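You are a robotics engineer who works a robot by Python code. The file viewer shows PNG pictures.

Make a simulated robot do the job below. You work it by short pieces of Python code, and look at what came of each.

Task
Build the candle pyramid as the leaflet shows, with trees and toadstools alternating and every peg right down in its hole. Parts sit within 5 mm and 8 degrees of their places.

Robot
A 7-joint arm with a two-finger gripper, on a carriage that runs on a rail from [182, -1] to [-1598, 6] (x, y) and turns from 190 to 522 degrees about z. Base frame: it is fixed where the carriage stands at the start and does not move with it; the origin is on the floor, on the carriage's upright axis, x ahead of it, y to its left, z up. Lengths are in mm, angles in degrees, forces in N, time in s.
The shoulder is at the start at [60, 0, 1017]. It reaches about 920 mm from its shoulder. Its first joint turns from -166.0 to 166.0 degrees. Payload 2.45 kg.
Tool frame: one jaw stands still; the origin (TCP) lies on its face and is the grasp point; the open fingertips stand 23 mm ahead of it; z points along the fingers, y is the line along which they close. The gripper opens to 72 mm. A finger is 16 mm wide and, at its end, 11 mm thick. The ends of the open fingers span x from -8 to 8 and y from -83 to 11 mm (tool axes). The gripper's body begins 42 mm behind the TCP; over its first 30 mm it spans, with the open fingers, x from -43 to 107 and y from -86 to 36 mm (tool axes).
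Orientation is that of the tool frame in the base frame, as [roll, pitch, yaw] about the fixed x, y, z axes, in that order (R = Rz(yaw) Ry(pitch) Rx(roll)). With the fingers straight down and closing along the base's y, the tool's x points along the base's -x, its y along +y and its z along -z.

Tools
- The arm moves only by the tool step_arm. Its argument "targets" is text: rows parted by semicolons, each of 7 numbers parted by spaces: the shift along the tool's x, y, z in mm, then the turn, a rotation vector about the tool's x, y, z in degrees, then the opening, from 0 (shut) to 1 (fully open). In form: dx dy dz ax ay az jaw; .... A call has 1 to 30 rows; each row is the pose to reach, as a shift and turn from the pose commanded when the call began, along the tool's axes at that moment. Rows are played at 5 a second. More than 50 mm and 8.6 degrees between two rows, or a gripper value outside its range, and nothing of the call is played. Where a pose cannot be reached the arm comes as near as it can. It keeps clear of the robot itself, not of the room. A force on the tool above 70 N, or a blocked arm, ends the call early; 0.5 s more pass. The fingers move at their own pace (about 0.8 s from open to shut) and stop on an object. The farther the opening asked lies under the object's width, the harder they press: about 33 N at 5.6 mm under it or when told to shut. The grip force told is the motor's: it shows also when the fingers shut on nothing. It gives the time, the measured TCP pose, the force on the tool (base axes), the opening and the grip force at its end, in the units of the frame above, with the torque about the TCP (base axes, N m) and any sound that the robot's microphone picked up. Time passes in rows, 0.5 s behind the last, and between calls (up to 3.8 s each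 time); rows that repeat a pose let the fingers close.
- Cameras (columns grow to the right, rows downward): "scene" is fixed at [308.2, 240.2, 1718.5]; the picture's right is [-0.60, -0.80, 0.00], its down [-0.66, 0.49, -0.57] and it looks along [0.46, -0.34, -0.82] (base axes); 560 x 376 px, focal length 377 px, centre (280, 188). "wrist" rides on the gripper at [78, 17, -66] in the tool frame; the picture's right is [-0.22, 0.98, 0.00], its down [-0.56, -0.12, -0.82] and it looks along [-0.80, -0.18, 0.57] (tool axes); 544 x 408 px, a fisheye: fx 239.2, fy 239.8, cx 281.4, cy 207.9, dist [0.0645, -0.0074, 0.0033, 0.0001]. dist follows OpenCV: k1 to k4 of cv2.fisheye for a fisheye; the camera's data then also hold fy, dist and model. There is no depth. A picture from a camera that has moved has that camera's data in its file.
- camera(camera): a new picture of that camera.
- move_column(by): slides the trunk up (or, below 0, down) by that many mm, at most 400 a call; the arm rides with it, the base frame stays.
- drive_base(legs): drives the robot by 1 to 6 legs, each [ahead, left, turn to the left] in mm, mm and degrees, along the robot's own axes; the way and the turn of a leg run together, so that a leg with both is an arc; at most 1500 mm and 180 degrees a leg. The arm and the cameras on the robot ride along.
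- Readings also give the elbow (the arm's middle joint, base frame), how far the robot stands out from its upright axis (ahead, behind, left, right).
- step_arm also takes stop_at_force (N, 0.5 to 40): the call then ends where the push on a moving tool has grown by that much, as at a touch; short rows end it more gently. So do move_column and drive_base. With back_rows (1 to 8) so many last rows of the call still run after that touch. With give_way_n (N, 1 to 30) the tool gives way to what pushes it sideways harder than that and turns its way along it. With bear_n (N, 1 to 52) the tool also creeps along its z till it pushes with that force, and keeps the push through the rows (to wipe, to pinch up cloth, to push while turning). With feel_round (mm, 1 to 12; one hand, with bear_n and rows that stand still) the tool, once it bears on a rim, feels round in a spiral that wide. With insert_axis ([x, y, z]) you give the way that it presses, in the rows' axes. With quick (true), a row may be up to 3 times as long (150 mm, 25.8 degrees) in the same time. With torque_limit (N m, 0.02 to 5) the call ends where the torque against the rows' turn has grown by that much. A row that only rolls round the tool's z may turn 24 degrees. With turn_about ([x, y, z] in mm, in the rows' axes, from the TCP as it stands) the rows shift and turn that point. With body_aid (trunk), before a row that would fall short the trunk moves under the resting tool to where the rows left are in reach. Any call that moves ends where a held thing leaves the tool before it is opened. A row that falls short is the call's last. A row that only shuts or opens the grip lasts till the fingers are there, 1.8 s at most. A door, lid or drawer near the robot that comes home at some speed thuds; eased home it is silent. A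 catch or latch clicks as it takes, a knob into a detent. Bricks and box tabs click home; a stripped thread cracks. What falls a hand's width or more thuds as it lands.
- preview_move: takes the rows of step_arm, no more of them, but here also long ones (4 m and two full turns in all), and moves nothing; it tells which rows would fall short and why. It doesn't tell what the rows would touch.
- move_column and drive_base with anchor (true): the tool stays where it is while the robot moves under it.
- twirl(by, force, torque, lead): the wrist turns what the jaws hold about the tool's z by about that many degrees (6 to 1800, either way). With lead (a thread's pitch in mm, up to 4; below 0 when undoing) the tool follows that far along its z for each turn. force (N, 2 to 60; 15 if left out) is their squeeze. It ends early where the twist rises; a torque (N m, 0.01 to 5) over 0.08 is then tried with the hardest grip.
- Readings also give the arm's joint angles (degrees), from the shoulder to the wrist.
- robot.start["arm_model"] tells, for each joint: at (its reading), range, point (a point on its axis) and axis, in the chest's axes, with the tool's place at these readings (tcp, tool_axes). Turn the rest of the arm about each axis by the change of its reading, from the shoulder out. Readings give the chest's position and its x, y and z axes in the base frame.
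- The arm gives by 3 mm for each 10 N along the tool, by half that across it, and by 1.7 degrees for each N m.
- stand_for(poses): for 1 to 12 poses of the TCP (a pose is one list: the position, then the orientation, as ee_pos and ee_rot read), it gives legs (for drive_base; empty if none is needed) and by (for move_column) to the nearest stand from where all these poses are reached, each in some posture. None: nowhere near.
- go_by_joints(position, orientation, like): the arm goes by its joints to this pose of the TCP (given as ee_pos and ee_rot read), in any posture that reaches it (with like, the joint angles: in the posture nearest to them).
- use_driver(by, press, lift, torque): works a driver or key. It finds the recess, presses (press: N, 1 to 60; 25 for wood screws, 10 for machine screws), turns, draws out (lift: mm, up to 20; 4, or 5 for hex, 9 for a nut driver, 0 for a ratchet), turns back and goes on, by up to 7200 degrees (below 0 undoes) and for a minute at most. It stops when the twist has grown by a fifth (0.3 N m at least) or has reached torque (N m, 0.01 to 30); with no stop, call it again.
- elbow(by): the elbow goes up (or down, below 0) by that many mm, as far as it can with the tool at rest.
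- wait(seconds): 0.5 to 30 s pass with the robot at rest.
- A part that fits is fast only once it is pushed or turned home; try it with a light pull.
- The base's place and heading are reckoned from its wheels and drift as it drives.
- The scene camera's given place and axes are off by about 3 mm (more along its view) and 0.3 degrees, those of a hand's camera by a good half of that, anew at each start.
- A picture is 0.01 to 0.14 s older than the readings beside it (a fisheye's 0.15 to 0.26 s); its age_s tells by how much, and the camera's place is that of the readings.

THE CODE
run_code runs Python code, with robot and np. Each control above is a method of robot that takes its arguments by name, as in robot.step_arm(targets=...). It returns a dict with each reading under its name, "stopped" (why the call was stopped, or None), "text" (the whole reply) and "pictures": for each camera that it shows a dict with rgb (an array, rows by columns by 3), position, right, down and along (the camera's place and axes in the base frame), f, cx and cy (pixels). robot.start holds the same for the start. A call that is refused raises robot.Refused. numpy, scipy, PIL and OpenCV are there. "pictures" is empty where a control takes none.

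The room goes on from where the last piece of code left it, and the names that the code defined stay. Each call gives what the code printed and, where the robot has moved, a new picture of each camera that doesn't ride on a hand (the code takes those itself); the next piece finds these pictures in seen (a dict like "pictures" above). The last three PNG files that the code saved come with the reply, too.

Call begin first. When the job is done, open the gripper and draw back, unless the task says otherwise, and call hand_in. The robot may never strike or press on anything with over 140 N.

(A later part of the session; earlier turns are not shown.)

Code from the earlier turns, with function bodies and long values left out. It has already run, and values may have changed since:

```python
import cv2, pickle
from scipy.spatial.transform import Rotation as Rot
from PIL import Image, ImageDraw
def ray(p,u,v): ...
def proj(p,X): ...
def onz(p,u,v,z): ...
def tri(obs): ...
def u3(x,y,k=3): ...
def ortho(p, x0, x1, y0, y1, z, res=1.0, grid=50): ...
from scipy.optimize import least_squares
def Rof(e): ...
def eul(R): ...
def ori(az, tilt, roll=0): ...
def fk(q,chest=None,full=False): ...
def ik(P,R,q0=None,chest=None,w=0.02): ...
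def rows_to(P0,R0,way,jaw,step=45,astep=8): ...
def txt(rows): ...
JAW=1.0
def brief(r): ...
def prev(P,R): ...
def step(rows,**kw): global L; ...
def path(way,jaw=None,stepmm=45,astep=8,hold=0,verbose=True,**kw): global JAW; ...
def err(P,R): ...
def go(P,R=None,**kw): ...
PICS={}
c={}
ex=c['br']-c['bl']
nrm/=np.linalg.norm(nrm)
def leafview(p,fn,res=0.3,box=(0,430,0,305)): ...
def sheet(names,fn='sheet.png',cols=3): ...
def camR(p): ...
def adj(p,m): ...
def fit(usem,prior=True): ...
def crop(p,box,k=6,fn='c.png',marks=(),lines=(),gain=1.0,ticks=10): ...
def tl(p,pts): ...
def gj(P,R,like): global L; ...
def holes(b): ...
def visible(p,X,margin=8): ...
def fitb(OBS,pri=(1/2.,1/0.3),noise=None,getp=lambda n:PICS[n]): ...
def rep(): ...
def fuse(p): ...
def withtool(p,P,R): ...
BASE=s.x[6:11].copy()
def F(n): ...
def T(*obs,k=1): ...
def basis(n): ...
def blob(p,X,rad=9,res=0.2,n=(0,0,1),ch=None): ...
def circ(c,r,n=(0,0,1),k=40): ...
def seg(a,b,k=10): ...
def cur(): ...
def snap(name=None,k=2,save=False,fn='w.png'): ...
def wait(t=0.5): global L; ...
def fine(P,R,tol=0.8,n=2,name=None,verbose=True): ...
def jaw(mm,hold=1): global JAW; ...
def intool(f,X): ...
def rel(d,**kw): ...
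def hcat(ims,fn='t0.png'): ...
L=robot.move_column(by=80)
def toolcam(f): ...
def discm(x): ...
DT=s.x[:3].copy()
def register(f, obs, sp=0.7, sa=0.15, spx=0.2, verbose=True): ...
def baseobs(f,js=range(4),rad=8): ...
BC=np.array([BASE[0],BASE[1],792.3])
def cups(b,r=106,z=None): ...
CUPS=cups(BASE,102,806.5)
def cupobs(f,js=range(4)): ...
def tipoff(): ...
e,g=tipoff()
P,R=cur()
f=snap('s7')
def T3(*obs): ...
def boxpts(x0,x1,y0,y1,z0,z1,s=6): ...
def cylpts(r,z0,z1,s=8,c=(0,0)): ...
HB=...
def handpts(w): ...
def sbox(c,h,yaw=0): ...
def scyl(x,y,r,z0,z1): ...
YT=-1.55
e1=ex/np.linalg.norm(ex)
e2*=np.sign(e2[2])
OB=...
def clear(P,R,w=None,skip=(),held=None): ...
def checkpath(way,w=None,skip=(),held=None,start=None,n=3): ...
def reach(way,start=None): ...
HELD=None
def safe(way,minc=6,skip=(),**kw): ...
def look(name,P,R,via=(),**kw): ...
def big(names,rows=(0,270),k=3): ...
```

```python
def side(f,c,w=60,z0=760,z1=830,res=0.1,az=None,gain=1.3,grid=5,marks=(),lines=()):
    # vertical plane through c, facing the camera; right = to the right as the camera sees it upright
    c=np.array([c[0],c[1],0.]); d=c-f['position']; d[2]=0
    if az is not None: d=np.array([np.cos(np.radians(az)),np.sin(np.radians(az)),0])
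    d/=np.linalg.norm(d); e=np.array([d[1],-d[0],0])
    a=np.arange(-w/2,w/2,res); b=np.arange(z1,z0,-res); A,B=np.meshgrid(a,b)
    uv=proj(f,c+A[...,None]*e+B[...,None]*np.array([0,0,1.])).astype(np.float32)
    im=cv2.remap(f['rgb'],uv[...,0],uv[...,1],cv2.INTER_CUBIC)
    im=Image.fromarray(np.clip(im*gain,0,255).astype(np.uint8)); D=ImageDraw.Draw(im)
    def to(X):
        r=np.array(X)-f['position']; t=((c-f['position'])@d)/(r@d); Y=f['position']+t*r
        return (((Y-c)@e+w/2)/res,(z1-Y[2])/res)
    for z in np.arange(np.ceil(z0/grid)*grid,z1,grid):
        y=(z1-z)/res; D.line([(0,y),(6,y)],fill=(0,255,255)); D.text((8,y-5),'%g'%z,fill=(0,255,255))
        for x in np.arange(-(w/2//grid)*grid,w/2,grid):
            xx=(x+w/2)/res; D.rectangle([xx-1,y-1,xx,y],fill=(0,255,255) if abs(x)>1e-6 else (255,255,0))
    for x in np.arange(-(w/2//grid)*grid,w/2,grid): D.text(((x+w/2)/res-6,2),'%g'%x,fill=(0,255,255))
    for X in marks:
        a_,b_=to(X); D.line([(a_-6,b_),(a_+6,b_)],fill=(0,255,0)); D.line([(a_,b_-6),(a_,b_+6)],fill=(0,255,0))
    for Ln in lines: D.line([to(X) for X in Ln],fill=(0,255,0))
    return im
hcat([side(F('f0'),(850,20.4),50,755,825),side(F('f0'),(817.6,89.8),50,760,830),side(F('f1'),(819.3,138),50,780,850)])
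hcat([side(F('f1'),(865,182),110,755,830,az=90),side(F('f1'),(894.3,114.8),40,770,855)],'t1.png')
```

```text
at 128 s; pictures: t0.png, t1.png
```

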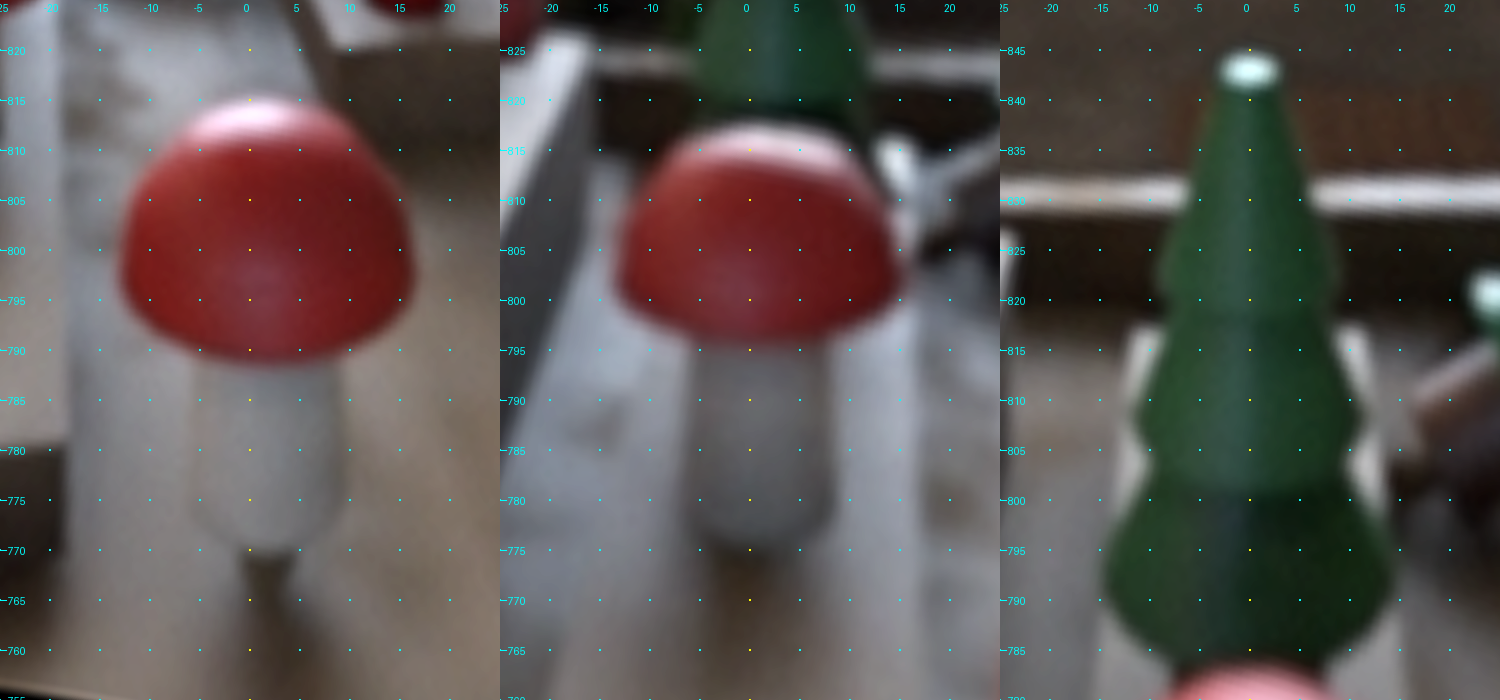

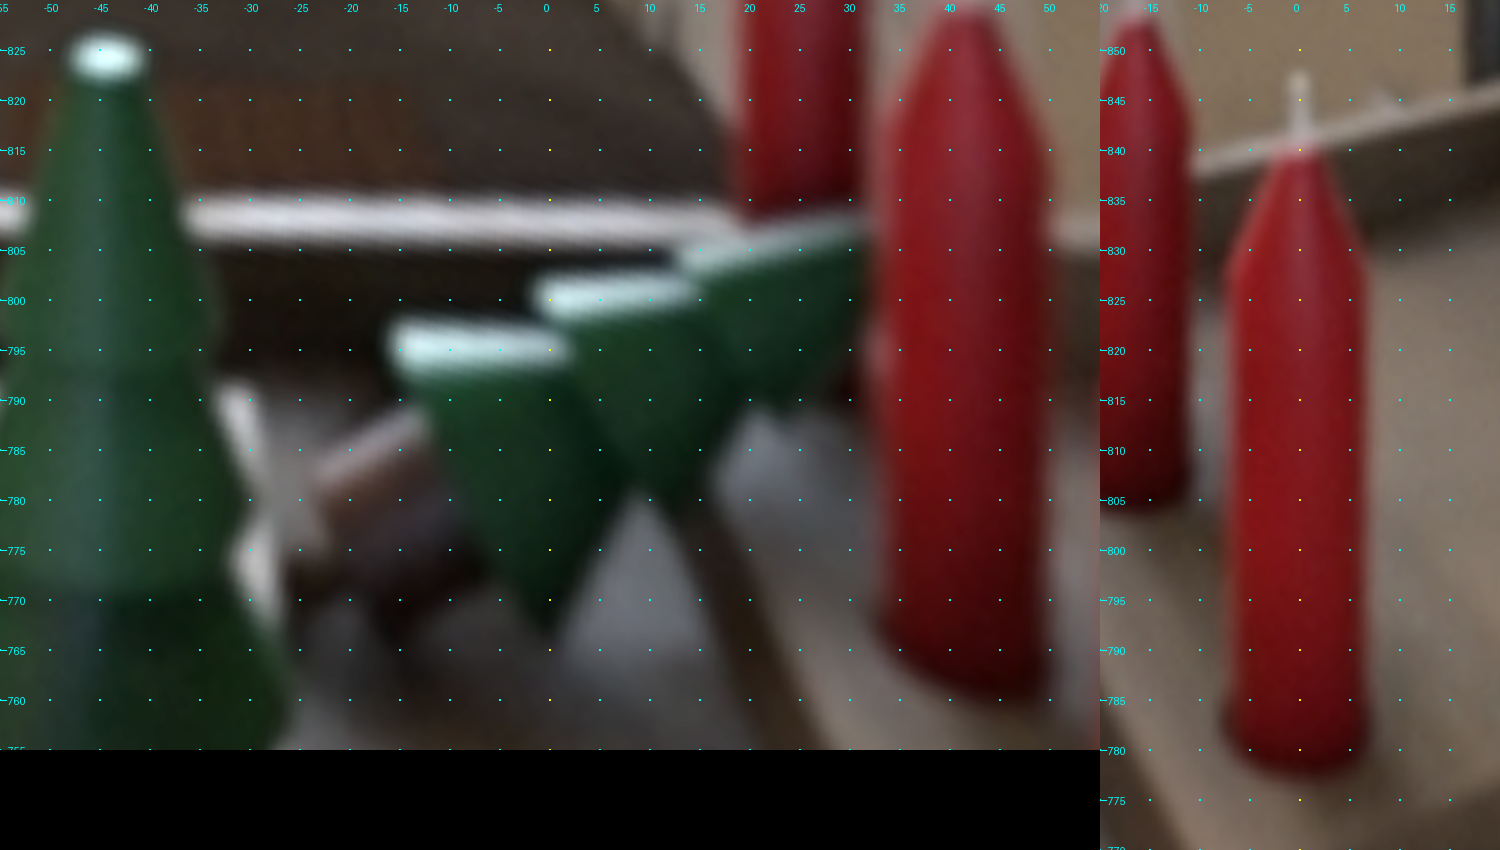

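```python
from scipy.spatial import ConvexHull
from scipy.ndimage import map_coordinates,gaussian_filter1d
def rev(profile,k=48):
    t=np.linspace(0,2*np.pi,k,endpoint=False)
    return np.array([[r*np.cos(a),r*np.sin(a),h] for r,h in profile for a in t])
def chan(f,name):
    I=f['rgb'].astype(float); R_,G_,B_=I[...,0],I[...,1],I[...,2]
    return {'red':R_-(G_+B_)/2*1.25,'green':G_-R_*0.85-B_*.25,'lum':(R_+G_+B_)/3,'dark':-(R_+G_+B_)/3,'wood':R_-B_}[name]
def handmask(f):
    ft=toolcam(f); w=f['w']; m=np.zeros((408,544),np.uint8)
    for pts in (boxpts(-8,8,-0.5,13,-42,24,8),boxpts(-8,8,-w-15,-w+0.0,-42,24,8)):
        uv=proj(ft,pts); cv2.fillConvexPoly(m,np.round(uv[ConvexHull(uv).vertices]).astype(np.int32),1)
    m[255:]=1; yy,xx=np.mgrid[:408,:544]; m[np.hypot(xx-281,yy-208)>272]=1; m[:2]=1
    return cv2.dilate(m,np.ones((5,5),np.uint8))
def pose_of(x,R0=np.eye(3)): return x[:3],Rot.from_rotvec(np.radians(x[3:6])).as_matrix()@R0
def edges(f,pieces,P,R,rng=4,occl=()):
    out=[]; hm=f.get('hm')
    if hm is None: hm=f['hm']=handmask(f)
    uvs=[proj(f,P+pc[0]@R.T) for pc in pieces]; hulls=[ConvexHull(u) for u in uvs]
    oc=[ConvexHull(proj(f,o)) for o in occl]
    for i,(pc,uv,h) in enumerate(zip(pieces,uvs,hulls)):
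        if pc[1] is None: continue
        C=chan(f,pc[1]); vs=h.vertices; cen=uv[vs].mean(0); acc=0
        for a,b in zip(vs,np.roll(vs,-1)):
            ln=np.linalg.norm(uv[b]-uv[a]); 
            if ln<1e-6: continue
            t=(uv[b]-uv[a])/ln; n=np.array([t[1],-t[0]]); n*=np.sign(n@(uv[a]-cen))
            while acc<ln:
                X=pc[0][a]+(pc[0][b]-pc[0][a])*acc/ln; acc+=1.5; u=proj(f,P+R@X)
                if not(3<u[0]<540 and 3<u[1]<400) or hm[int(u[1]),int(u[0])]: continue
                if len(pc)>2 and not pc[2](X): continue
                if any((hh.equations@np.r_[u,1]).max()<1.0 for hh in [hulls[j] for j in range(len(pieces)) if j!=i and (len(pc)<4 or j in pc[3])]+oc): continue
                s=np.arange(-rng-2,rng+2.01,0.25); v=map_coordinates(C,(u[1]+s*n[1],u[0]+s*n[0]),order=1,mode='nearest')
                gr=-gaussian_filter1d(v,3,order=1)*4; gr[:8]=0; gr[-8:]=0; k=np.argmax(gr)
                if gr[k]<3 or k<=8 or k>=len(s)-9: continue
                dk=(gr[k-1]-gr[k+1])/(2*(gr[k-1]-2*gr[k]+gr[k+1])+1e-9)
                out.append((X,u+(s[k]+dk*.25)*n,n,min(1,gr[k]/10)))
            acc-=ln
    return out
def fitpose(fs,pieces,x0,sig,R0=np.eye(3),rng=(5,3,2),occl=(),viewsig=0,verbose=True):
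    x0=np.array(x0,float);x=np.r_[x0,np.zeros(3*len(fs))];sig=np.array(sig,float)
    for rg in rng:
        P,R=pose_of(x,R0); E=[edges(f,pieces,P+x[6+3*i:9+3*i],R,rg,occl) for i,f in enumerate(fs)]
        E=[[np.array(a) for a in zip(*e)] if e else None for e in E]
        def res(x):
            P,R=pose_of(x,R0); o=[]
            for i,(f,e) in enumerate(zip(fs,E)):
                if e is None: continue
                d=((proj(f,P+x[6+3*i:9+3*i]+e[0]@R.T)-e[1])*e[2]).sum(1)*e[3]
                o.append(np.sign(d)*np.sqrt(np.log1p((d/0.5)**2))*0.7)
            return np.r_[np.concatenate(o),(x[:6]-x0)/sig,x[6:]/max(viewsig,1e-3)]
        x=least_squares(res,x).x
    P,R=pose_of(x,R0)
    if verbose:
        st=[]
        for i,(f,e) in enumerate(zip(fs,E)):
            if e is None: st.append(None); continue
            d=((proj(f,P+x[6+3*i:9+3*i]+e[0]@R.T)-e[1])*e[2]).sum(1); st.append((len(d),round(float(np.median(d)),2),round(float(np.median(abs(d))),2)))
        print('fit',x[:6],st,x[6:] if viewsig else '')
    return x[:6]
def outl(f,pieces,P,R):
    o=[]
    for pc in pieces:
        W=P+pc[0]@R.T; v=ConvexHull(proj(f,W)).vertices; W=W[np.r_[v,v[0]]]
        o.append(np.vstack([np.linspace(a,b,max(2,int(np.linalg.norm(b-a)/4))) for a,b in zip(W[:-1],W[1:])]))
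    return o
def show(f,pieces,P,R,k=6,pad=12,fn=None,marks=(),lines=(),flip=False,gain=1.3):
    o=outl(f,pieces,P,R)+list(lines); uv=proj(f,np.vstack(o+[np.array(m)[None] for m in marks]))
    lo=np.maximum(uv.min(0)-pad,0);hi=np.minimum(uv.max(0)+pad,[544,408])
    im=crop(f,(*lo,*hi),k,None,marks=marks,lines=o,gain=gain)
    if fn: im.save(fn)
    return im
# origin of a figure: the underside of its stem
CAP=rev([(14.7,22),(14.5,24.5),(13.4,28),(11.6,31),(9,33.6),(5.5,35.6),(1,36.6)])
TOAD=[(CAP,'red',lambda X:True,()),(rev([(7.4,0),(7.4,22)]),None),(rev([(2.5,0),(2.5,-8),(1.6,-10)]),None)]
x=fitpose([F(n) for n in ['t2','t3','t4','f0']],TOAD,[850,20.4,774.5,0,0,0],[3,3,2,.01,.01,.01],viewsig=0.6); xL=x
hcat([show(F(n),TOAD,*pose_of(x)) for n in ['t2','t3','t4','f0']])
```

```text
Traceback (most recent call last):
  File "code41", line 77, in <module>
    x=fitpose([F(n) for n in ['t2','t3','t4','f0']],TOAD,[850,20.4,774.5,0,0,0],[3,3,2,.01,.01,.01],viewsig=0.6); xL=x
  File "code41", line 44, in fitpose
    P,R=pose_of(x,R0); E=[edges(f,pieces,P+x[6+3*i:9+3*i],R,rg,occl) for i,f in enumerate(fs)]
                          ~~~~~^^^^^^^^^^^^^^^^^^^^^^^^^^^^^^^^^^^^^
  File "code41", line 19, in edges
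    if hm is None: hm=f['hm']=handmask(f)
                              ~~~~~~~~^^^
  File "code41", line 11, in handmask
    ft=toolcam(f); w=f['w']; m=np.zeros((408,544),np.uint8)
                     ~^^^^^
KeyError: 'w'
at 128 s; pictures: none, as the robot has not moved
```

```python
for p in PICS.values(): p.setdefault('w',72.1)
x=fitpose([F(n) for n in ['t2','t3','t4','f0']],TOAD,[850,20.4,774.5,0,0,0],[3,3,2,.01,.01,.01],viewsig=0.6); xL=x
hcat([show(F(n),TOAD,*pose_of(x)) for n in ['t2','t3','t4','f0']])
```

```text
fit [850.98  19.82 776.13   0.     0.    -0.  ] [(47, 0.13, 0.21), (65, -0.02, 0.21), (63, 0.03, 0.19), (72, 0.07, 0.17)] [-0.23 -0.51 -0.06 -0.    0.71 -0.15 -0.38 -0.61  0.    0.65  0.38  0.35]
at 128 s; pictures: t0.png
```

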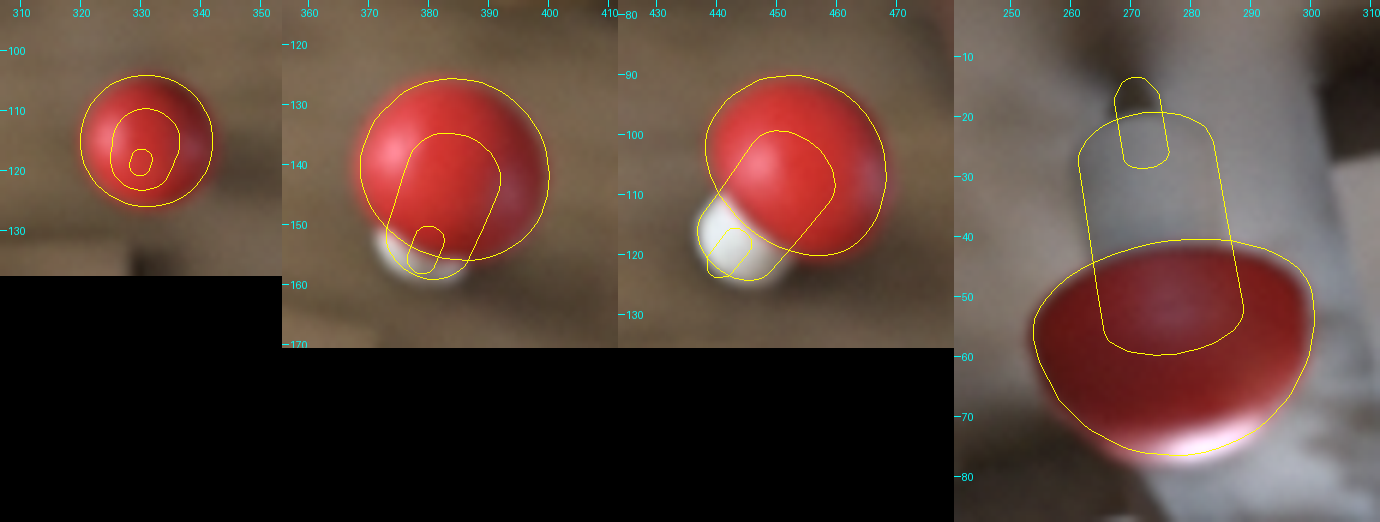

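```python
def gpose(G,R,half,zt=12,gap=0): return np.array(G,float)-R@np.array([0,-half-gap,zt])
G=xL[:3]+[0,0,23]
for az in (-120,-90,-60,-30,0,30,60,90,120):
    R=ori(az,20,180); P=gpose(G,R,14.7,gap=1); q,e=ik(P,R)
    print(az,clear(P,R,40,skip=['toadL'])[:3],round(e,1))
for a in (65,155,245):
    R=ori(a-180,20,180); G2=BC+[34*np.cos(np.radians(a)),34*np.sin(np.radians(a)),0];G2[2]=810.7+23
    P=gpose(G2,R,14.7); print(a,clear(P,R,38)[:4],ik(P,R,[20,55,0,70,0,50,0]))
```

```text
-120 [(6.6, 'fmov', 'figrack'), (12.7, 'cam', 'candle0'), (21.1, 'ffix', 'floor')] 101.0
-90 [(-4.5, 'cam', 'candle0'), (-0.0, 'cam', 'candle1'), (6.9, 'fmov', 'figrack')] 0.0
-60 [(-8.7, 'cam', 'treeS2'), (3.3, 'cam', 'treeS'), (8.2, 'cam', 'toadR')] 0.0
-30 [(-2.7, 'cam', 'bladeblk1'), (-0.7, 'cam', 'blade1'), (12.3, 'cam', 'toadR')] 0.0
0 [(-16.2, 'cam', 'blade2'), (3.2, 'cam', 'bladeblk2'), (9.1, 'cam', 'blade1')] 0.0
30 [(-8.7, 'cam', 'blade2'), (-7.9, 'cam', 'blade3'), (1.7, 'cam', 'bladeblk3')] 0.0
60 [(-4.2, 'cam', 'blade3'), (1.2, 'cam', 'bladeblk3'), (6.6, 'ffix', 'figrack')] 0.0
90 [(9.5, 'ffix', 'figrack'), (19.4, 'fmov', 'hub'), (20.9, 'cam', 'cross1')] 0.0
120 [(12.6, 'ffix', 'figrack'), (15.3, 'cam', 'cross2'), (15.8, 'cam', 'cross1')] 0.0
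65 [(9.9, 'ffix', 'disc'), (9.9, 'fmov', 'disc'), (17.8, 'wrist', 'rod'), (18.9, 'flange', 'rod')] (array([  1.9 ,  79.11, -30.2 ,  45.96,  -6.33,  65.83,  62.97]), np.float64(0.0154321929208963))
155 [(9.9, 'ffix', 'disc'), (9.9, 'fmov', 'disc'), (17.8, 'wrist', 'rod'), (18.9, 'flange', 'rod')] (array([ 26.68,  62.8 ,   8.91,  80.87, -10.57,  20.39, -18.86]), np.float64(0.007574912543765892))
245 [(9.9, 'ffix', 'disc'), (9.9, 'fmov', 'disc'), (17.8, 'wrist', 'rod'), (18.9, 'flange', 'rod')] (array([  31.75,   84.  ,   15.07,   29.31,  -23.03,   89.58, -141.26]), np.float64(0.08304299457710007))
at 128 s; pictures: none, as the robot has not moved
```

```python
Rg=ori(95,20,180); jaw(42)
Pg=gpose(G,Rg,14.7,gap=4)
safe([(Pg+[0,0,60],Rg),(Pg+[0,0,32],Rg)]); f=fine(Pg+[0,0,32],Rg,n=1,name='g0')
x=fitpose([f],TOAD,xL,[1,1,.7,.01,.01,.01]); ims=[show(f,TOAD,*pose_of(x),k=5)]
G=x[:3]+[0,0,23]; Pg=gpose(G,Rg,14.7,gap=4)
go(Pg,Rg,stop_at_force=3); wait(); f=snap('g1')
x=fitpose([f],TOAD,xL,[1,1,.7,.01,.01,.01]); print('rim centre in tool',intool(f,x[:3]+[0,0,23]))
ims.append(show(f,TOAD,*pose_of(x),k=5,pad=40)); hcat(ims)
```

```text
jaw 42.2 0.0 F [-0.7, 0.4, 0.3] None
pos [833.2, 13.2, 841.5] rot [-179.8, 19.6, -84.9] F [0.2, 0.7, 0.3] M [0.02, 0.02, -0.03] w 42.2 gf 0.0 stop None
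fine 1 [-0.03 -1.1  -0.75] [-0.04 -0.2   0.07] F [-0.5, -0.3, -0.7]
fit [850.59  20.89 777.63   0.     0.    -0.  ] [(95, -0.03, 0.12)] 
pos [833.3, 14.5, 810.7] rot [179.8, 20.1, -85.2] F [-0.5, 0.0, 0.5] M [-0.04, -0.03, 0.01] w 42.2 gf 0.1 stop None
fit [851.04  20.28 776.25   0.     0.    -0.  ] [(84, -0.01, 0.19)] 
rim centre in tool [  0.24 -18.3   11.99]
at 134 s; pictures: scene, t0.png
```

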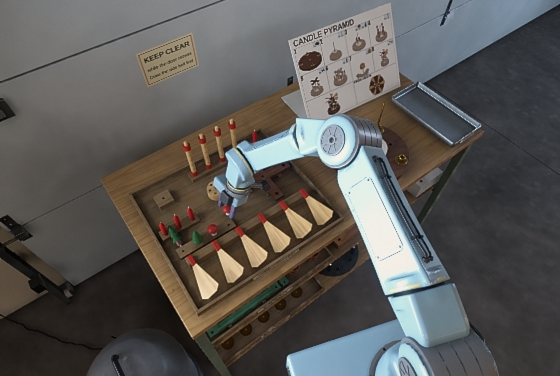

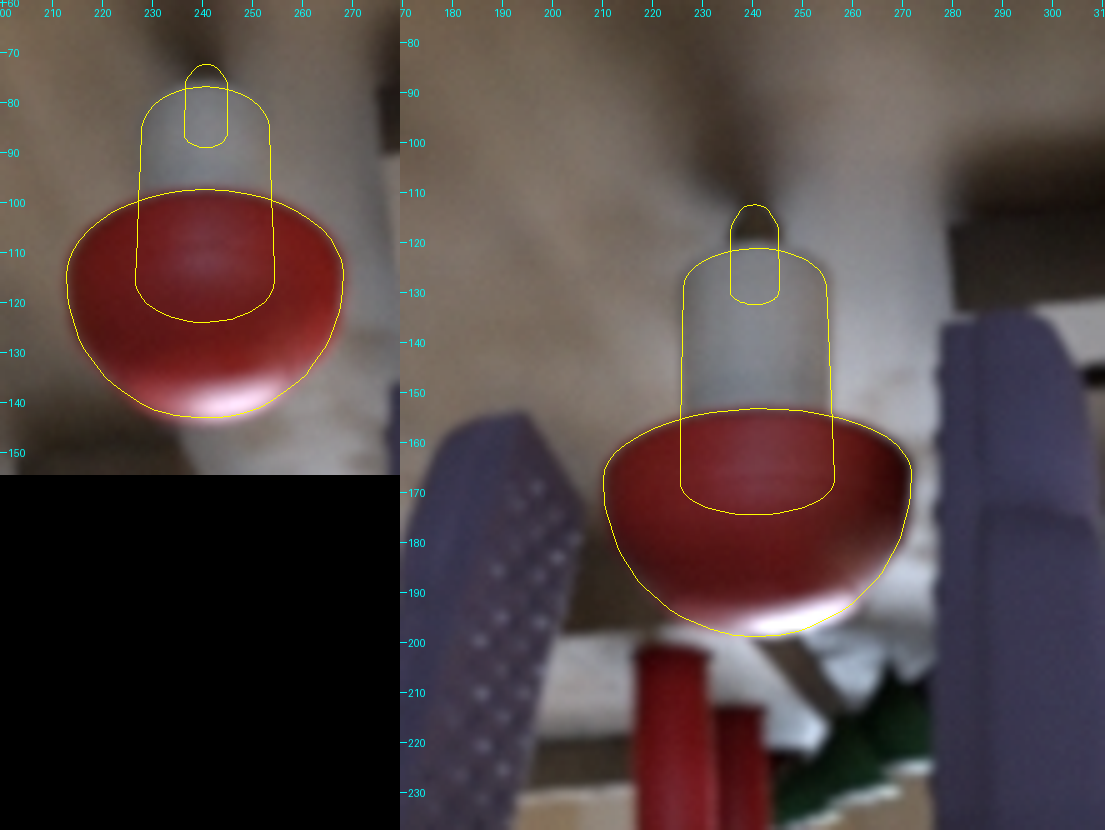

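```python
ft=toolcam(F('s5'))
for u,v in [(271.5,215),(274,140),(276,90)]:
    o,d=ray(ft,u,v); print(o+d*(0-o[0])/d[0])
def relt(d,**kw):
    P,R=cur(); return go(P+R@np.array(d,float),R,**kw)
for i in range(2):
    t=intool(f,x[:3]+[0,0,23]); dy=t[1]+14.7+0.4
    if abs(dy)<0.5: break
    relt([0,dy,0],verbose=False); wait(); f=snap('g1'); x=fitpose([f],TOAD,xL,[1,1,.7,.01,.01,.01]); print('rim centre in tool',intool(f,x[:3]+[0,0,23]))
def tool_pose(f,x,R0=np.eye(3)):
    P,R=pose_of(x,R0); return intool(f,P),f['TR'].T@R
Pi,Ri=tool_pose(f,x)
def close(frm,to,stepmm=1.5):
    global JAW
    rows=[[0,0,0,0,0,0,w/72] for w in np.arange(frm,to,-stepmm)]+[[0,0,0,0,0,0,0]]*2
    JAW=0; r=step(rows); print('closed',r['gripper_width'],r['grip_force'],'F',r['wrist_force'],r['stopped'])
close(35,24); wait(); f=snap('g2')
ft=toolcam(f); xi=fitpose([ft],TOAD,[*Pi,0,0,0],[.7,2,.7,.01,.01,.01],R0=Ri)
show(ft,TOAD,*pose_of(xi,Ri),k=7,pad=20,fn='t0.png')
```

```text
[  0.    -2.79 -15.52]
[ 0.   -2.6  30.39]
[-0.   -2.34 85.37]
fit [850.89  21.09 776.72   0.     0.    -0.  ] [(74, 0.04, 0.22)] 
rim centre in tool [ -0.1  -15.81  12.64]
fit [850.63  20.05 776.49   0.     0.    -0.  ] [(69, -0.05, 0.18)] 
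rim centre in tool [  0.6  -14.52  12.55]
closed 27.5 32.1 F [-0.2, 0.7, -1.0] None
fit [  8.73 -14.32  34.32   0.    -0.    -0.  ] [(37, -0.03, 0.17)]
at 139 s; pictures: scene, t0.png
```

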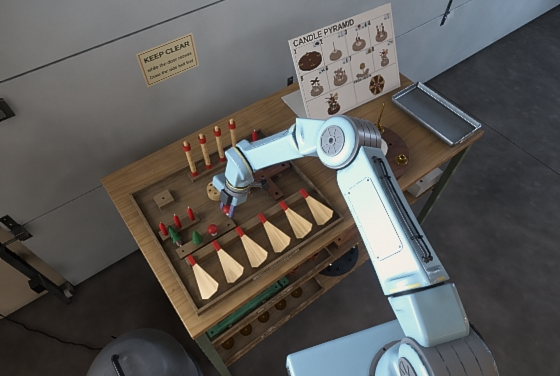

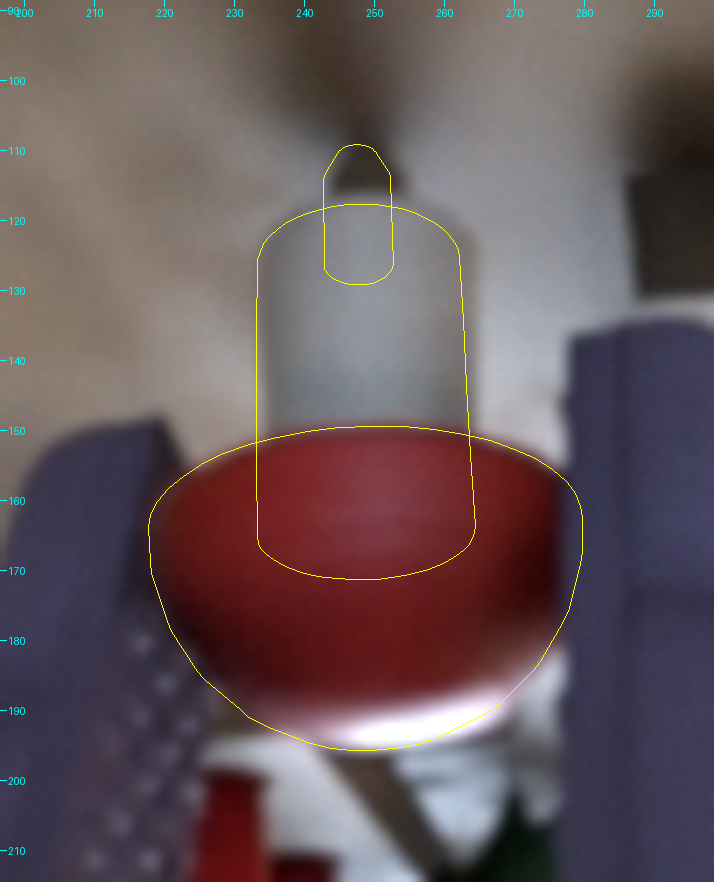

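```python
del OB['toadL']
rel([0,0,25]); wait(); f=snap('g3'); ft=toolcam(f)
STEM=rev([(7.4,0),(7.4,22)])
TOAD2=[(CAP,'red',lambda X:True,()),(STEM,'lum',lambda X:X[2]<18,(0,)),(rev([(2.5,0),(2.5,-8),(1.6,-10)]),None)]
xi=fitpose([ft],TOAD2,[*Pi,0,0,0],[.7,2,.7,2,2,2],R0=Ri)
im0=show(ft,TOAD2,*pose_of(xi,Ri),k=6,pad=20)
DANG=155.; DZ=810.7
def dholes(a,z=None): return np.array([[BC[0]+34*np.cos(np.radians(a+90*j)),BC[1]+34*np.sin(np.radians(a+90*j)),z or DZ] for j in range(4)])
Pp,Rp=pose_of(xi,Ri); tipT=Pp+Rp@[0,0,-10]; HELD=Pp+np.vstack([pc[0] for pc in TOAD])[::7]@Rp.T
Ri_=ori(40,20,180); h=dholes(DANG)[1]
Ph=h+[0,0,22]-Ri_@tipT
safe([(cur()[0]+[0,0,60],Rg),([740,-250,920],ori(50,20,180)),([680,-440,920],Ri_),(Ph+[-15,-15,30],Ri_),(Ph,Ri_)]); print(L['joint angles'])
wait(); f=snap('g4')
hcat([im0,crop(f,(130,0,400,230),4,None,marks=[*dholes(DANG),*holes(BASE)])])
```

```text
pos [837.8, 13.1, 836.5] rot [-180.0, 20.2, -84.6] F [-0.4, -0.2, 0.2] M [0.02, 0.0, 0.01] w 27.5 gf 31.8 stop None
fit [  9.08 -13.61  34.61  -0.99   1.17   0.44] [(50, 0.02, 0.13)] 
pos [742.4, -495.5, 878.5] rot [179.8, 20.0, -140.1] F [-0.4, -1.2, 0.1] M [0.02, -0.01, -0.03] w 27.5 gf 31.8 stop None
[39.2, 74.3, 29.5, 50.6, -28.4, 67.9, -103.6]
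at 144 s; pictures: scene, t0.png
```

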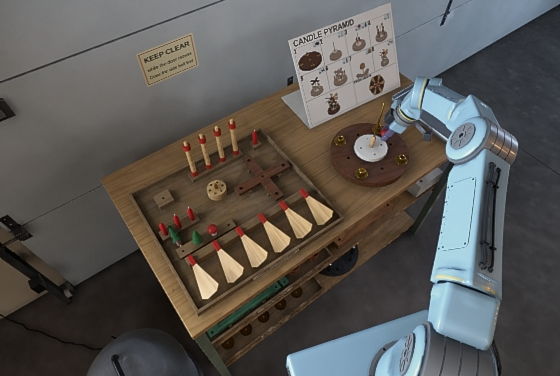

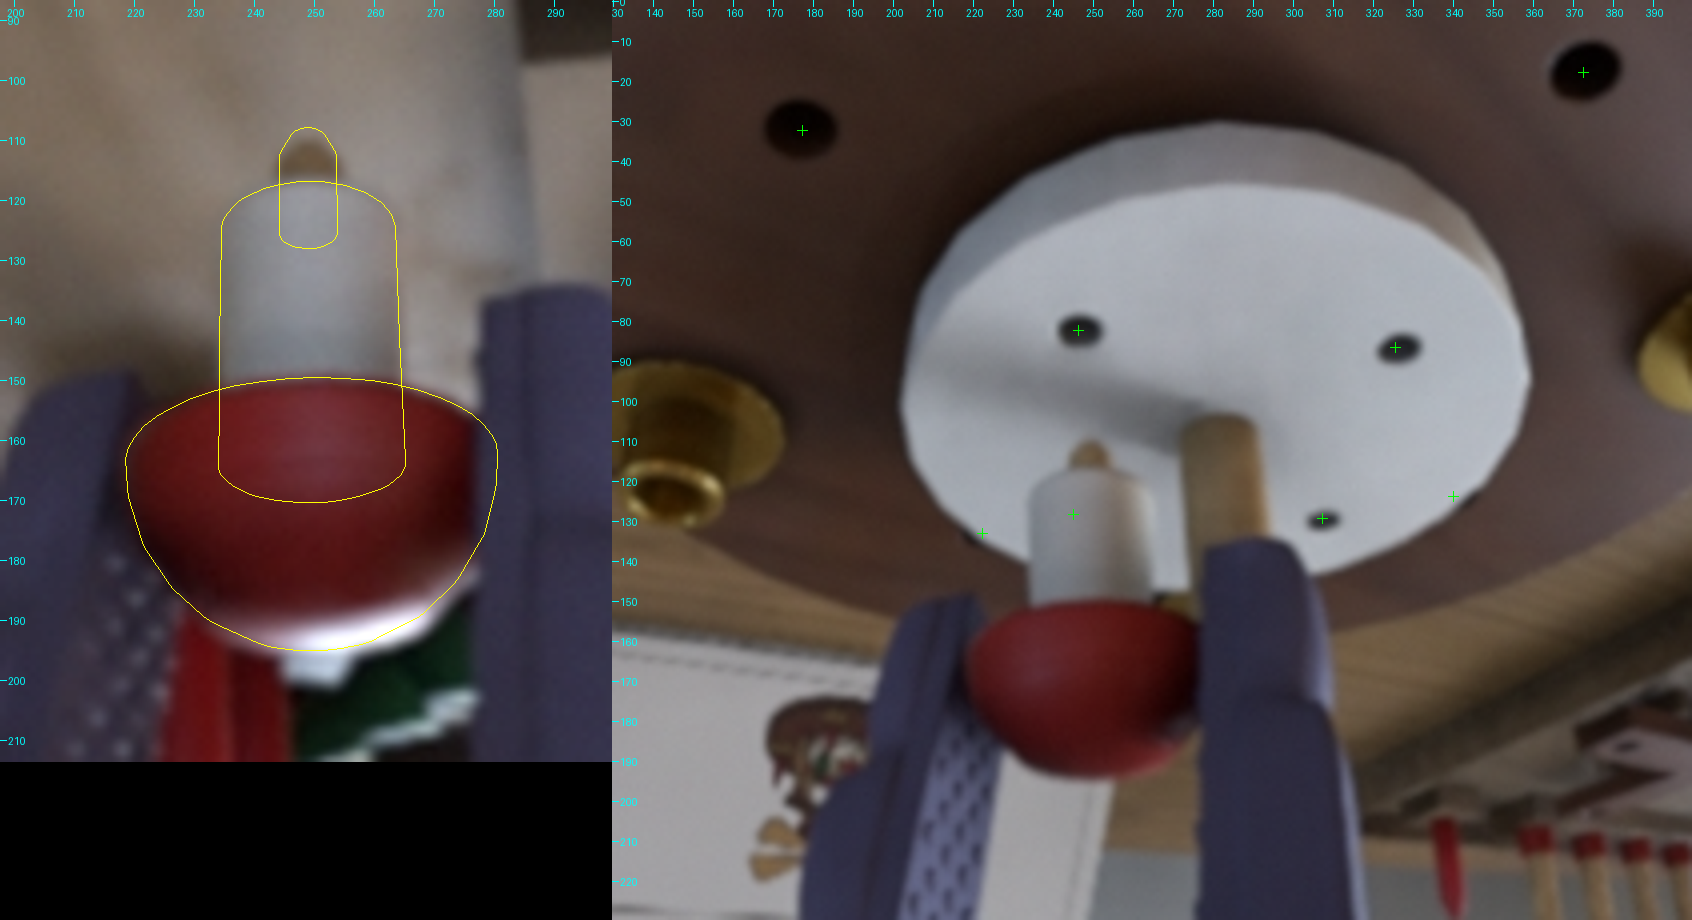

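```python
def discreg(f,js=range(4),verbose=True,basej=range(4)):
    global DANG
    ob=baseobs(f,basej); do=[]
    for j in js:
        h=dholes(DANG)[j]
        if not visible(f,h,4): continue
        uv,X,d,cn=blob(f,h,6.5)
        if cn<0.62 and 5.3<d<7 and np.linalg.norm(X-h)<5: do.append((j,uv))
    def mk(x): return withtool(f,f['TP']+x[:3],Rot.from_rotvec(np.radians(x[3:6])).as_matrix()@f['TR'])
    def res(x):
        g=mk(x); H=dholes(x[6])+x[7:10]
        return np.r_[np.ravel([(proj(g,X)-u)/.4 for X,u in ob]),np.ravel([(proj(g,H[j])-u)/.15 for j,u in do]),x[:3]/.6,x[3:6]/.15,(x[6]-DANG)/10,x[7:10]/.3]
    s=least_squares(res,np.r_[np.zeros(6),DANG,0,0,0]); DANG=s.x[6]
    if verbose: print('discreg',len(ob),[j for j,_ in do],s.x,round(s.cost,1))
    return mk(s.x),dholes(DANG)+s.x[7:10]
def servo(meas,h,tol=0.35,n=4):
    for i in range(n+1):
        wait(); f=snap('last'); e=meas(f); print('  e',e,'F',L['wrist_force'])
        if (np.linalg.norm(e[:2])<tol and abs(e[2]-h)<1.2) or i==n: return e
        rel([-e[0],-e[1],h-e[2] if abs(e[2]-h)>0.8 else 0],verbose=False,stop_at_force=3)
def measfig(j,js=None):
    def m(f):
        g,H=discreg(f,js or range(4)); return g['TP']+g['TR']@tipT-H[j]
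    return m
m=measfig(1,(0,1,3))
servo(m,8,1.0); e=servo(m,3)
crop(F('last'),(200,70,300,170),8,'t0.png')
```

```text
discreg 2 [0, 1] [  0.45   0.29  -0.46   0.01  -0.04   0.03 154.98  -0.01   0.22   0.23] 1.8
  e [-1.6   0.74 21.62] F [-0.3, -0.4, 0.0]
discreg 2 [0, 1] [  0.6    0.37   0.09   0.    -0.05   0.05 154.71  -0.01   0.19   0.18] 1.7
  e [ 0.49 -0.25  9.05] F [-0.3, -0.7, -0.3]
discreg 2 [0, 1] [  0.61   0.31   0.19  -0.    -0.05   0.06 154.81  -0.     0.21   0.18] 1.9
  e [ 0.44 -0.31  9.2 ] F [-0.2, -0.7, 0.2]
discreg 2 [0] [ -0.39   1.09  -0.69   0.05  -0.01   0.07 153.52   0.04  -0.02   0.02] 3.3
  e [ 0.69 -0.03  3.71] F [-0.1, -0.2, 0.0]
discreg 2 [0] [  0.39   1.25  -0.28   0.06  -0.06   0.06 153.61   0.02  -0.01   0.01] 3.4
  e [-0.22  0.66  3.38] F [-0.6, 0.7, -0.5]
discreg 2 [0] [  0.15   0.96   0.16   0.04  -0.03   0.07 153.85  -0.     0.    -0.  ] 1.8
  e [-0.18 -0.17  3.73] F [-1.3, 0.3, -0.6]
at 150 s; pictures: scene, t0.png
```

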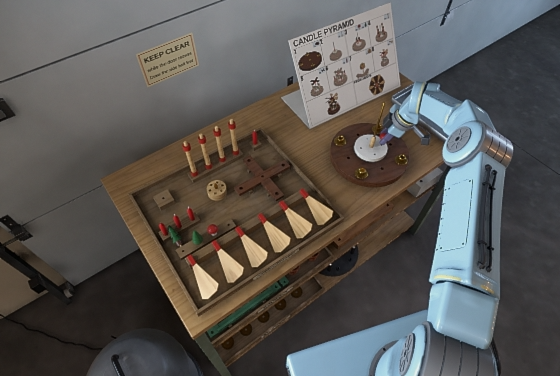

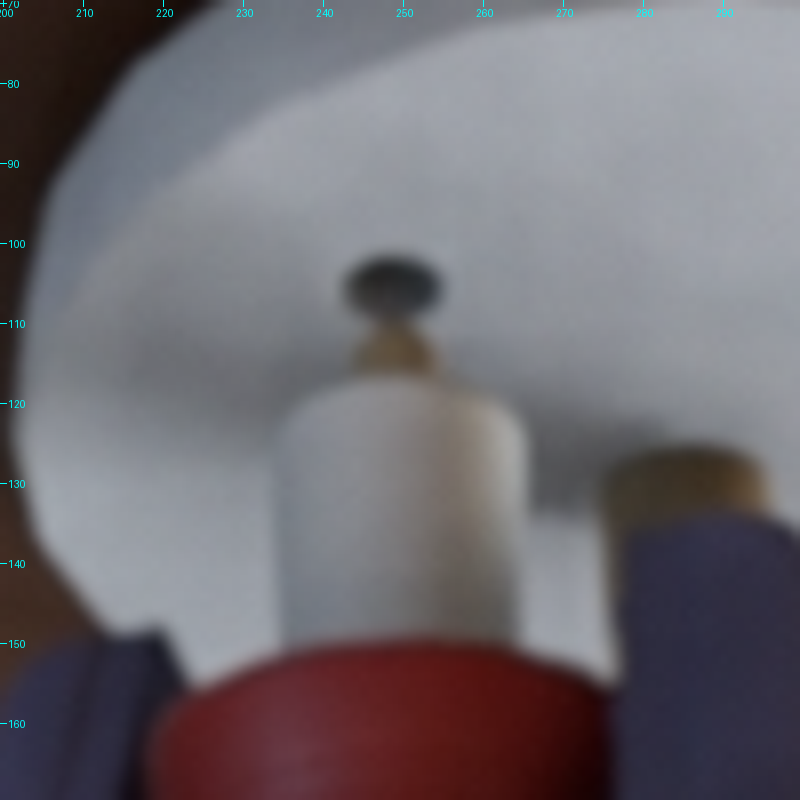

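```python
rel([0,0,-17],stop_at_force=4,stepmm=1.5); wait(); f=snap('last'); print(m(f),L['wrist_force'])
crop(f,(190,70,340,200),6,'t0.png')
```

```text
pos [742.8, -496.8, 846.3] rot [180.0, 20.2, -140.0] F [-0.4, 0.5, 0.1] M [-0.01, -0.03, -0.01] w 27.5 gf 31.7 stop stopped in row 12: the force on the tool changed by as much as was asked; the commanded pose now lies on the row's line, as far along as the tool got
discreg 2 [0] [  0.01   0.63  -0.56  -0.03  -0.05   0.09 152.85   0.15  -0.08   0.08] 1.9
[  0.59  -0.6  -10.61] [-0.4, 0.3, 0.2]
at 154 s; pictures: scene, t0.png
```

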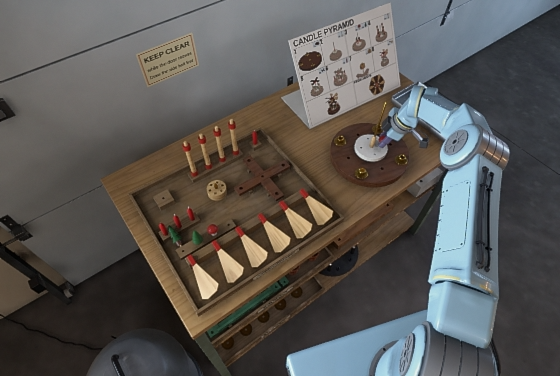

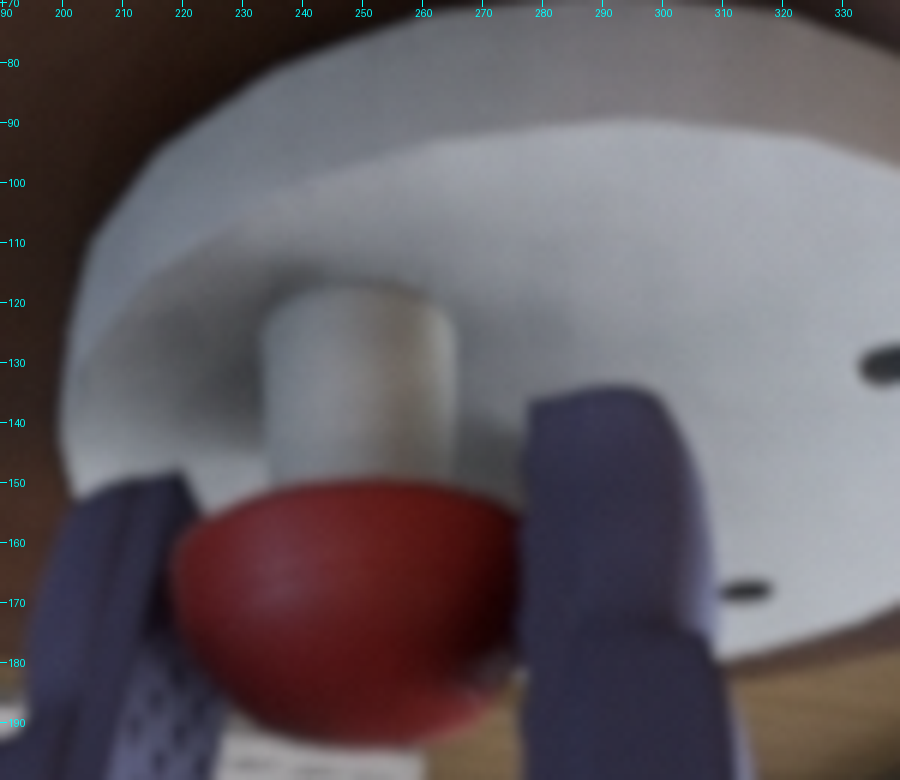

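```python
def release(w,gap=3,back=45):
    global HELD
    jaw(min(w,L['gripper_width']+5)); HELD=None
    P,R=cur(); path([(P+R@[0,gap,0],R)],jaw=w/72,verbose=False); P,R=cur()
    if back: go(P-R[:,2]*back,R,stop_at_force=4)
rel([0,0,-3],stop_at_force=5,stepmm=1); wait(); print(m(snap()),L['wrist_force'])
release(38,3,45); wait(); f=snap('g5'); g,H=discreg(f,(0,3))
x=fitpose([g],TOAD2,[*H[1],0,0,0],[1,1,1,1,1,.01]); print(H[1])
show(g,TOAD2,H[1],np.eye(3),k=6,pad=50,fn='t0.png')
```

```text
pos [742.5, -496.9, 846.0] rot [-180.0, 20.2, -139.9] F [0.2, -0.2, 0.4] M [0.02, -0.02, -0.01] w 27.5 gf 32.1 stop stopped in row 3: the force on the tool changed by as much as was asked; the commanded pose now lies on the row's line, as far along as the tool got
discreg 2 [0] [  0.24   0.49  -0.4   -0.06  -0.07   0.1  153.15   0.19  -0.1    0.1 ] 1.8
[  0.24  -0.71 -10.86] [-0.9, 0.0, -0.2]
jaw 32.7 0.1 F [0.2, 0.6, 0.2] None
pos [728.2, -505.3, 887.7] rot [-179.9, 20.2, -139.9] F [0.4, -0.2, 0.1] M [-0.02, 0.03, 0.02] w 37.6 gf 0.1 stop None
discreg 2 [0] [  1.12   0.57   0.09   0.02  -0.15   0.05 153.17   0.05  -0.03   0.02] 3.6
fit [ 754.73 -503.7   811.02    0.29    1.31   -0.  ] [(121, 0.01, 0.16)] 
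[ 754.47 -503.14  810.72]
at 160 s; pictures: scene, t0.png
```

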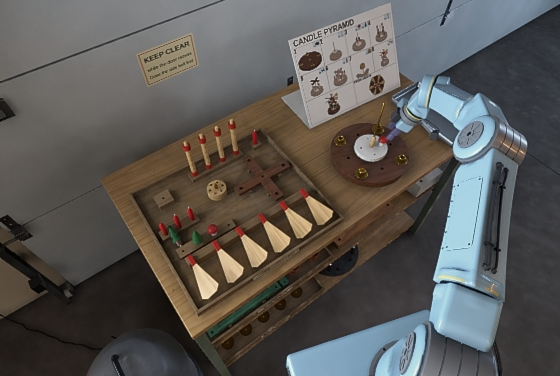

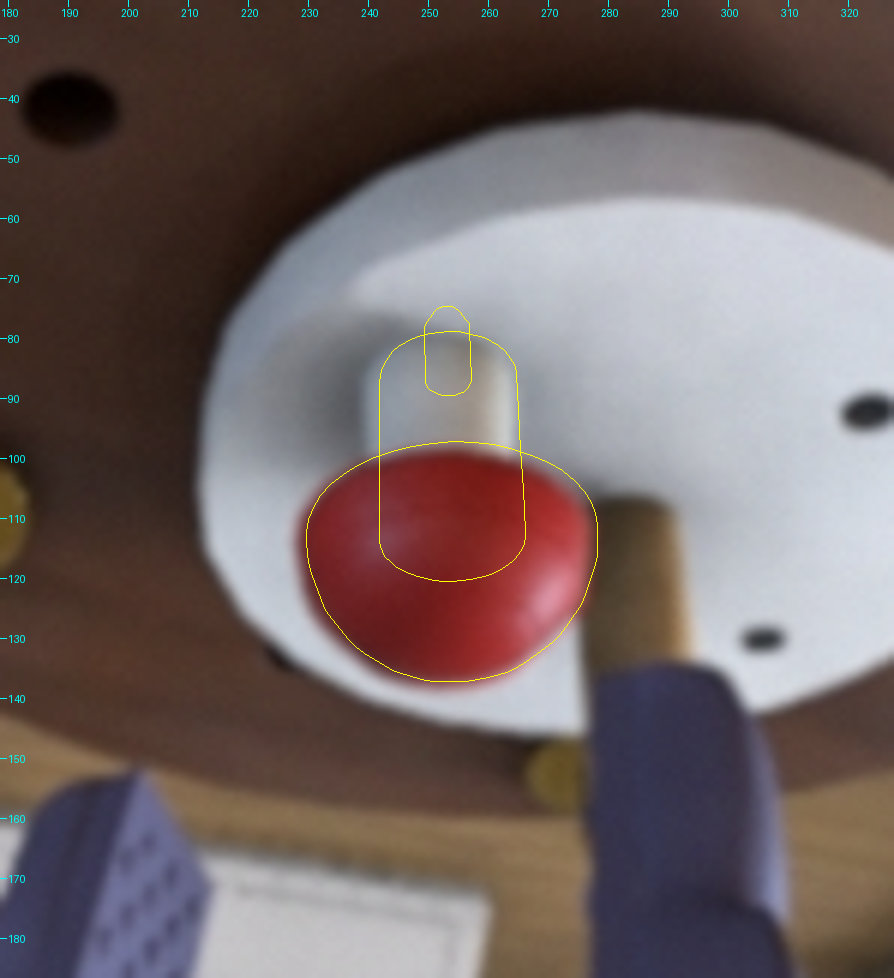

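```python
OB['fig1']=scyl(*H[1][:2],15,810,848)
x0=np.array([817.7,90,779.5,0,0,0]); G=x0[:3]+[0,0,23]
for az in (80,90,100,110,120):
    R=ori(az,20,180); P=gpose(G,R,14.7,gap=3); print(az,clear(P,R,42,skip=['toadR'])[:3])
```

```text
80 [(-3.9, 'cam', 'blade3'), (-1.5, 'cam', 'blade2'), (1.3, 'ffix', 'bladerack')]
90 [(1.6, 'ffix', 'bladerack'), (4.0, 'cam', 'bladeblk3'), (7.9, 'ffix', 'bladeblk1')]
100 [(2.2, 'ffix', 'bladerack'), (3.5, 'cam', 'bladeblk3'), (9.9, 'ffix', 'figrack')]
110 [(3.0, 'ffix', 'bladerack'), (9.9, 'ffix', 'figrack'), (11.7, 'body', 'candle0')]
120 [(4.0, 'ffix', 'bladerack'), (6.8, 'body', 'candle0'), (9.9, 'ffix', 'figrack')]
at 160 s; pictures: none, as the robot has not moved
```

```python
print(tri([(F('t3'),*u3(596,513)),(F('t5'),*u3(368,497)),(F('t2'),*u3(424,343,2))]))
print(tri([(F('t1'),*u3(738,386,2)),(F('t0'),*u3(530,354,2)),(F('t2'),*u3(965,334,2))]))
hcat([side(F('f0'),(775,36),70,760,830,az=90),side(F('f1'),(775,112),70,760,830,az=90)])
```

```text
(array([788.57, 193.18, 799.44]), [0.35, 1.04, 0.81])
(array([ 777.98, -200.09,  803.99]), [0.71, 0.65, 0.44])
at 160 s; pictures: t0.png
```

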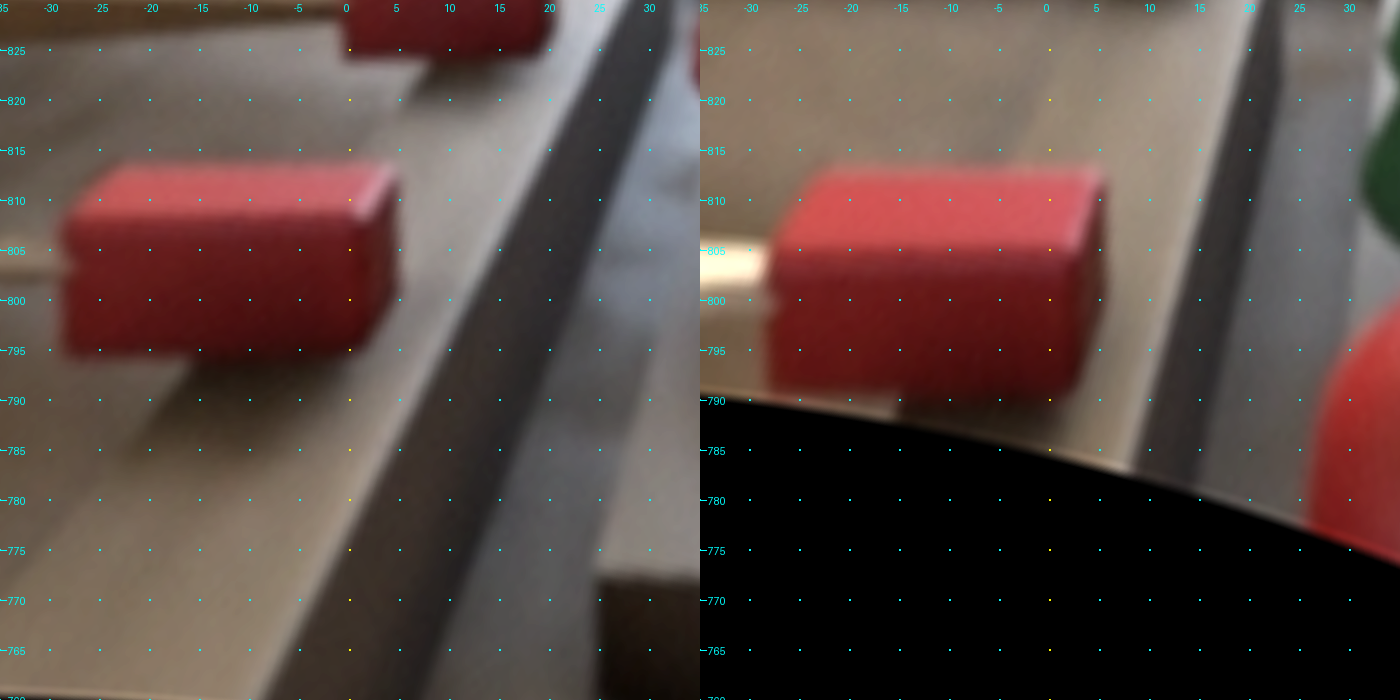

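```python
OB['bladerack']=sbox([770.5,-2,781],[13,198,18],YT)
def hoverfit(pieces,x0,hgrip,Rg,half,gap=2.5,zt=12,sig=(1,1,.7,.01,.01,.01),up=32,skip=(),minc=2.5):
    G=x0[:3]+[0,0,hgrip]; Pg=gpose(G,Rg,half,zt,gap)
    f=fine(Pg+[0,0,up],Rg,n=1,tol=1.5,name='g0')
    x=fitpose([f],pieces,x0,sig); im=show(f,pieces,*pose_of(x),k=4)
    Pg=gpose(x[:3]+[0,0,hgrip],Rg,half,zt,gap)
    safe([(Pg,Rg)],minc=minc,skip=skip,stop_at_force=3); wait(); f=snap('g1')
    x=fitpose([f],pieces,x0,sig); print('grip point in tool',intool(f,x[:3]+[0,0,hgrip]))
    hcat([im,show(f,pieces,*pose_of(x),k=4,pad=40)])
    return f,x
Rg=ori(115,20,180); Pg=gpose(G,Rg,14.7,gap=2.5); jaw(40)
safe([([700,-500,920],ori(40,20,180)),([670,-420,930],ori(40,20,180)),([760,-150,930],ori(80,20,180)),(Pg+[0,0,70],Rg),(Pg+[0,0,32],Rg)])
f,x=hoverfit(TOAD2,x0,23,Rg,14.7,skip=['toadR'])
```

```text
jaw 40.2 0.5 F [-0.2, -0.2, 0.2] None
pos [809.6, 82.4, 844.7] rot [179.8, 19.8, -65.3] F [0.9, 0.3, 0.3] M [-0.01, -0.02, 0.02] w 40.2 gf 0.0 stop None
fine 1 [-0.49  0.05  0.02] [ 0.25 -0.01 -0.08] F [-0.4, 0.1, 0.5]
fit [818.08  89.82 779.92  -0.     0.    -0.  ] [(125, 0.0, 0.23)] 
Traceback (most recent call last):
  File "code52", line 14, in <module>
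    f,x=hoverfit(TOAD2,x0,23,Rg,14.7,skip=['toadR'])
        ~~~~~~~~^^^^^^^^^^^^^^^^^^^^^^^^^^^^^^^^^^^^
  File "code52", line 8, in hoverfit
    safe([(Pg,Rg)],minc=minc,skip=skip,stop_at_force=3); wait(); f=snap('g1')
    ~~~~^^^^^^^^^^^^^^^^^^^^^^^^^^^^^^^^^^^^^^^^^^^^^^^
  File "code39", line 63, in safe
    raise RuntimeError('not moved: %s | %s'%(cl,t))
RuntimeError: not moved: [(1.8, 'ffix', 'bladerack'), (9.4, 'body', 'candle0'), (10.3, 'ffix', 'figrack')] | every row is in reach
at 167 s; pictures: scene
```

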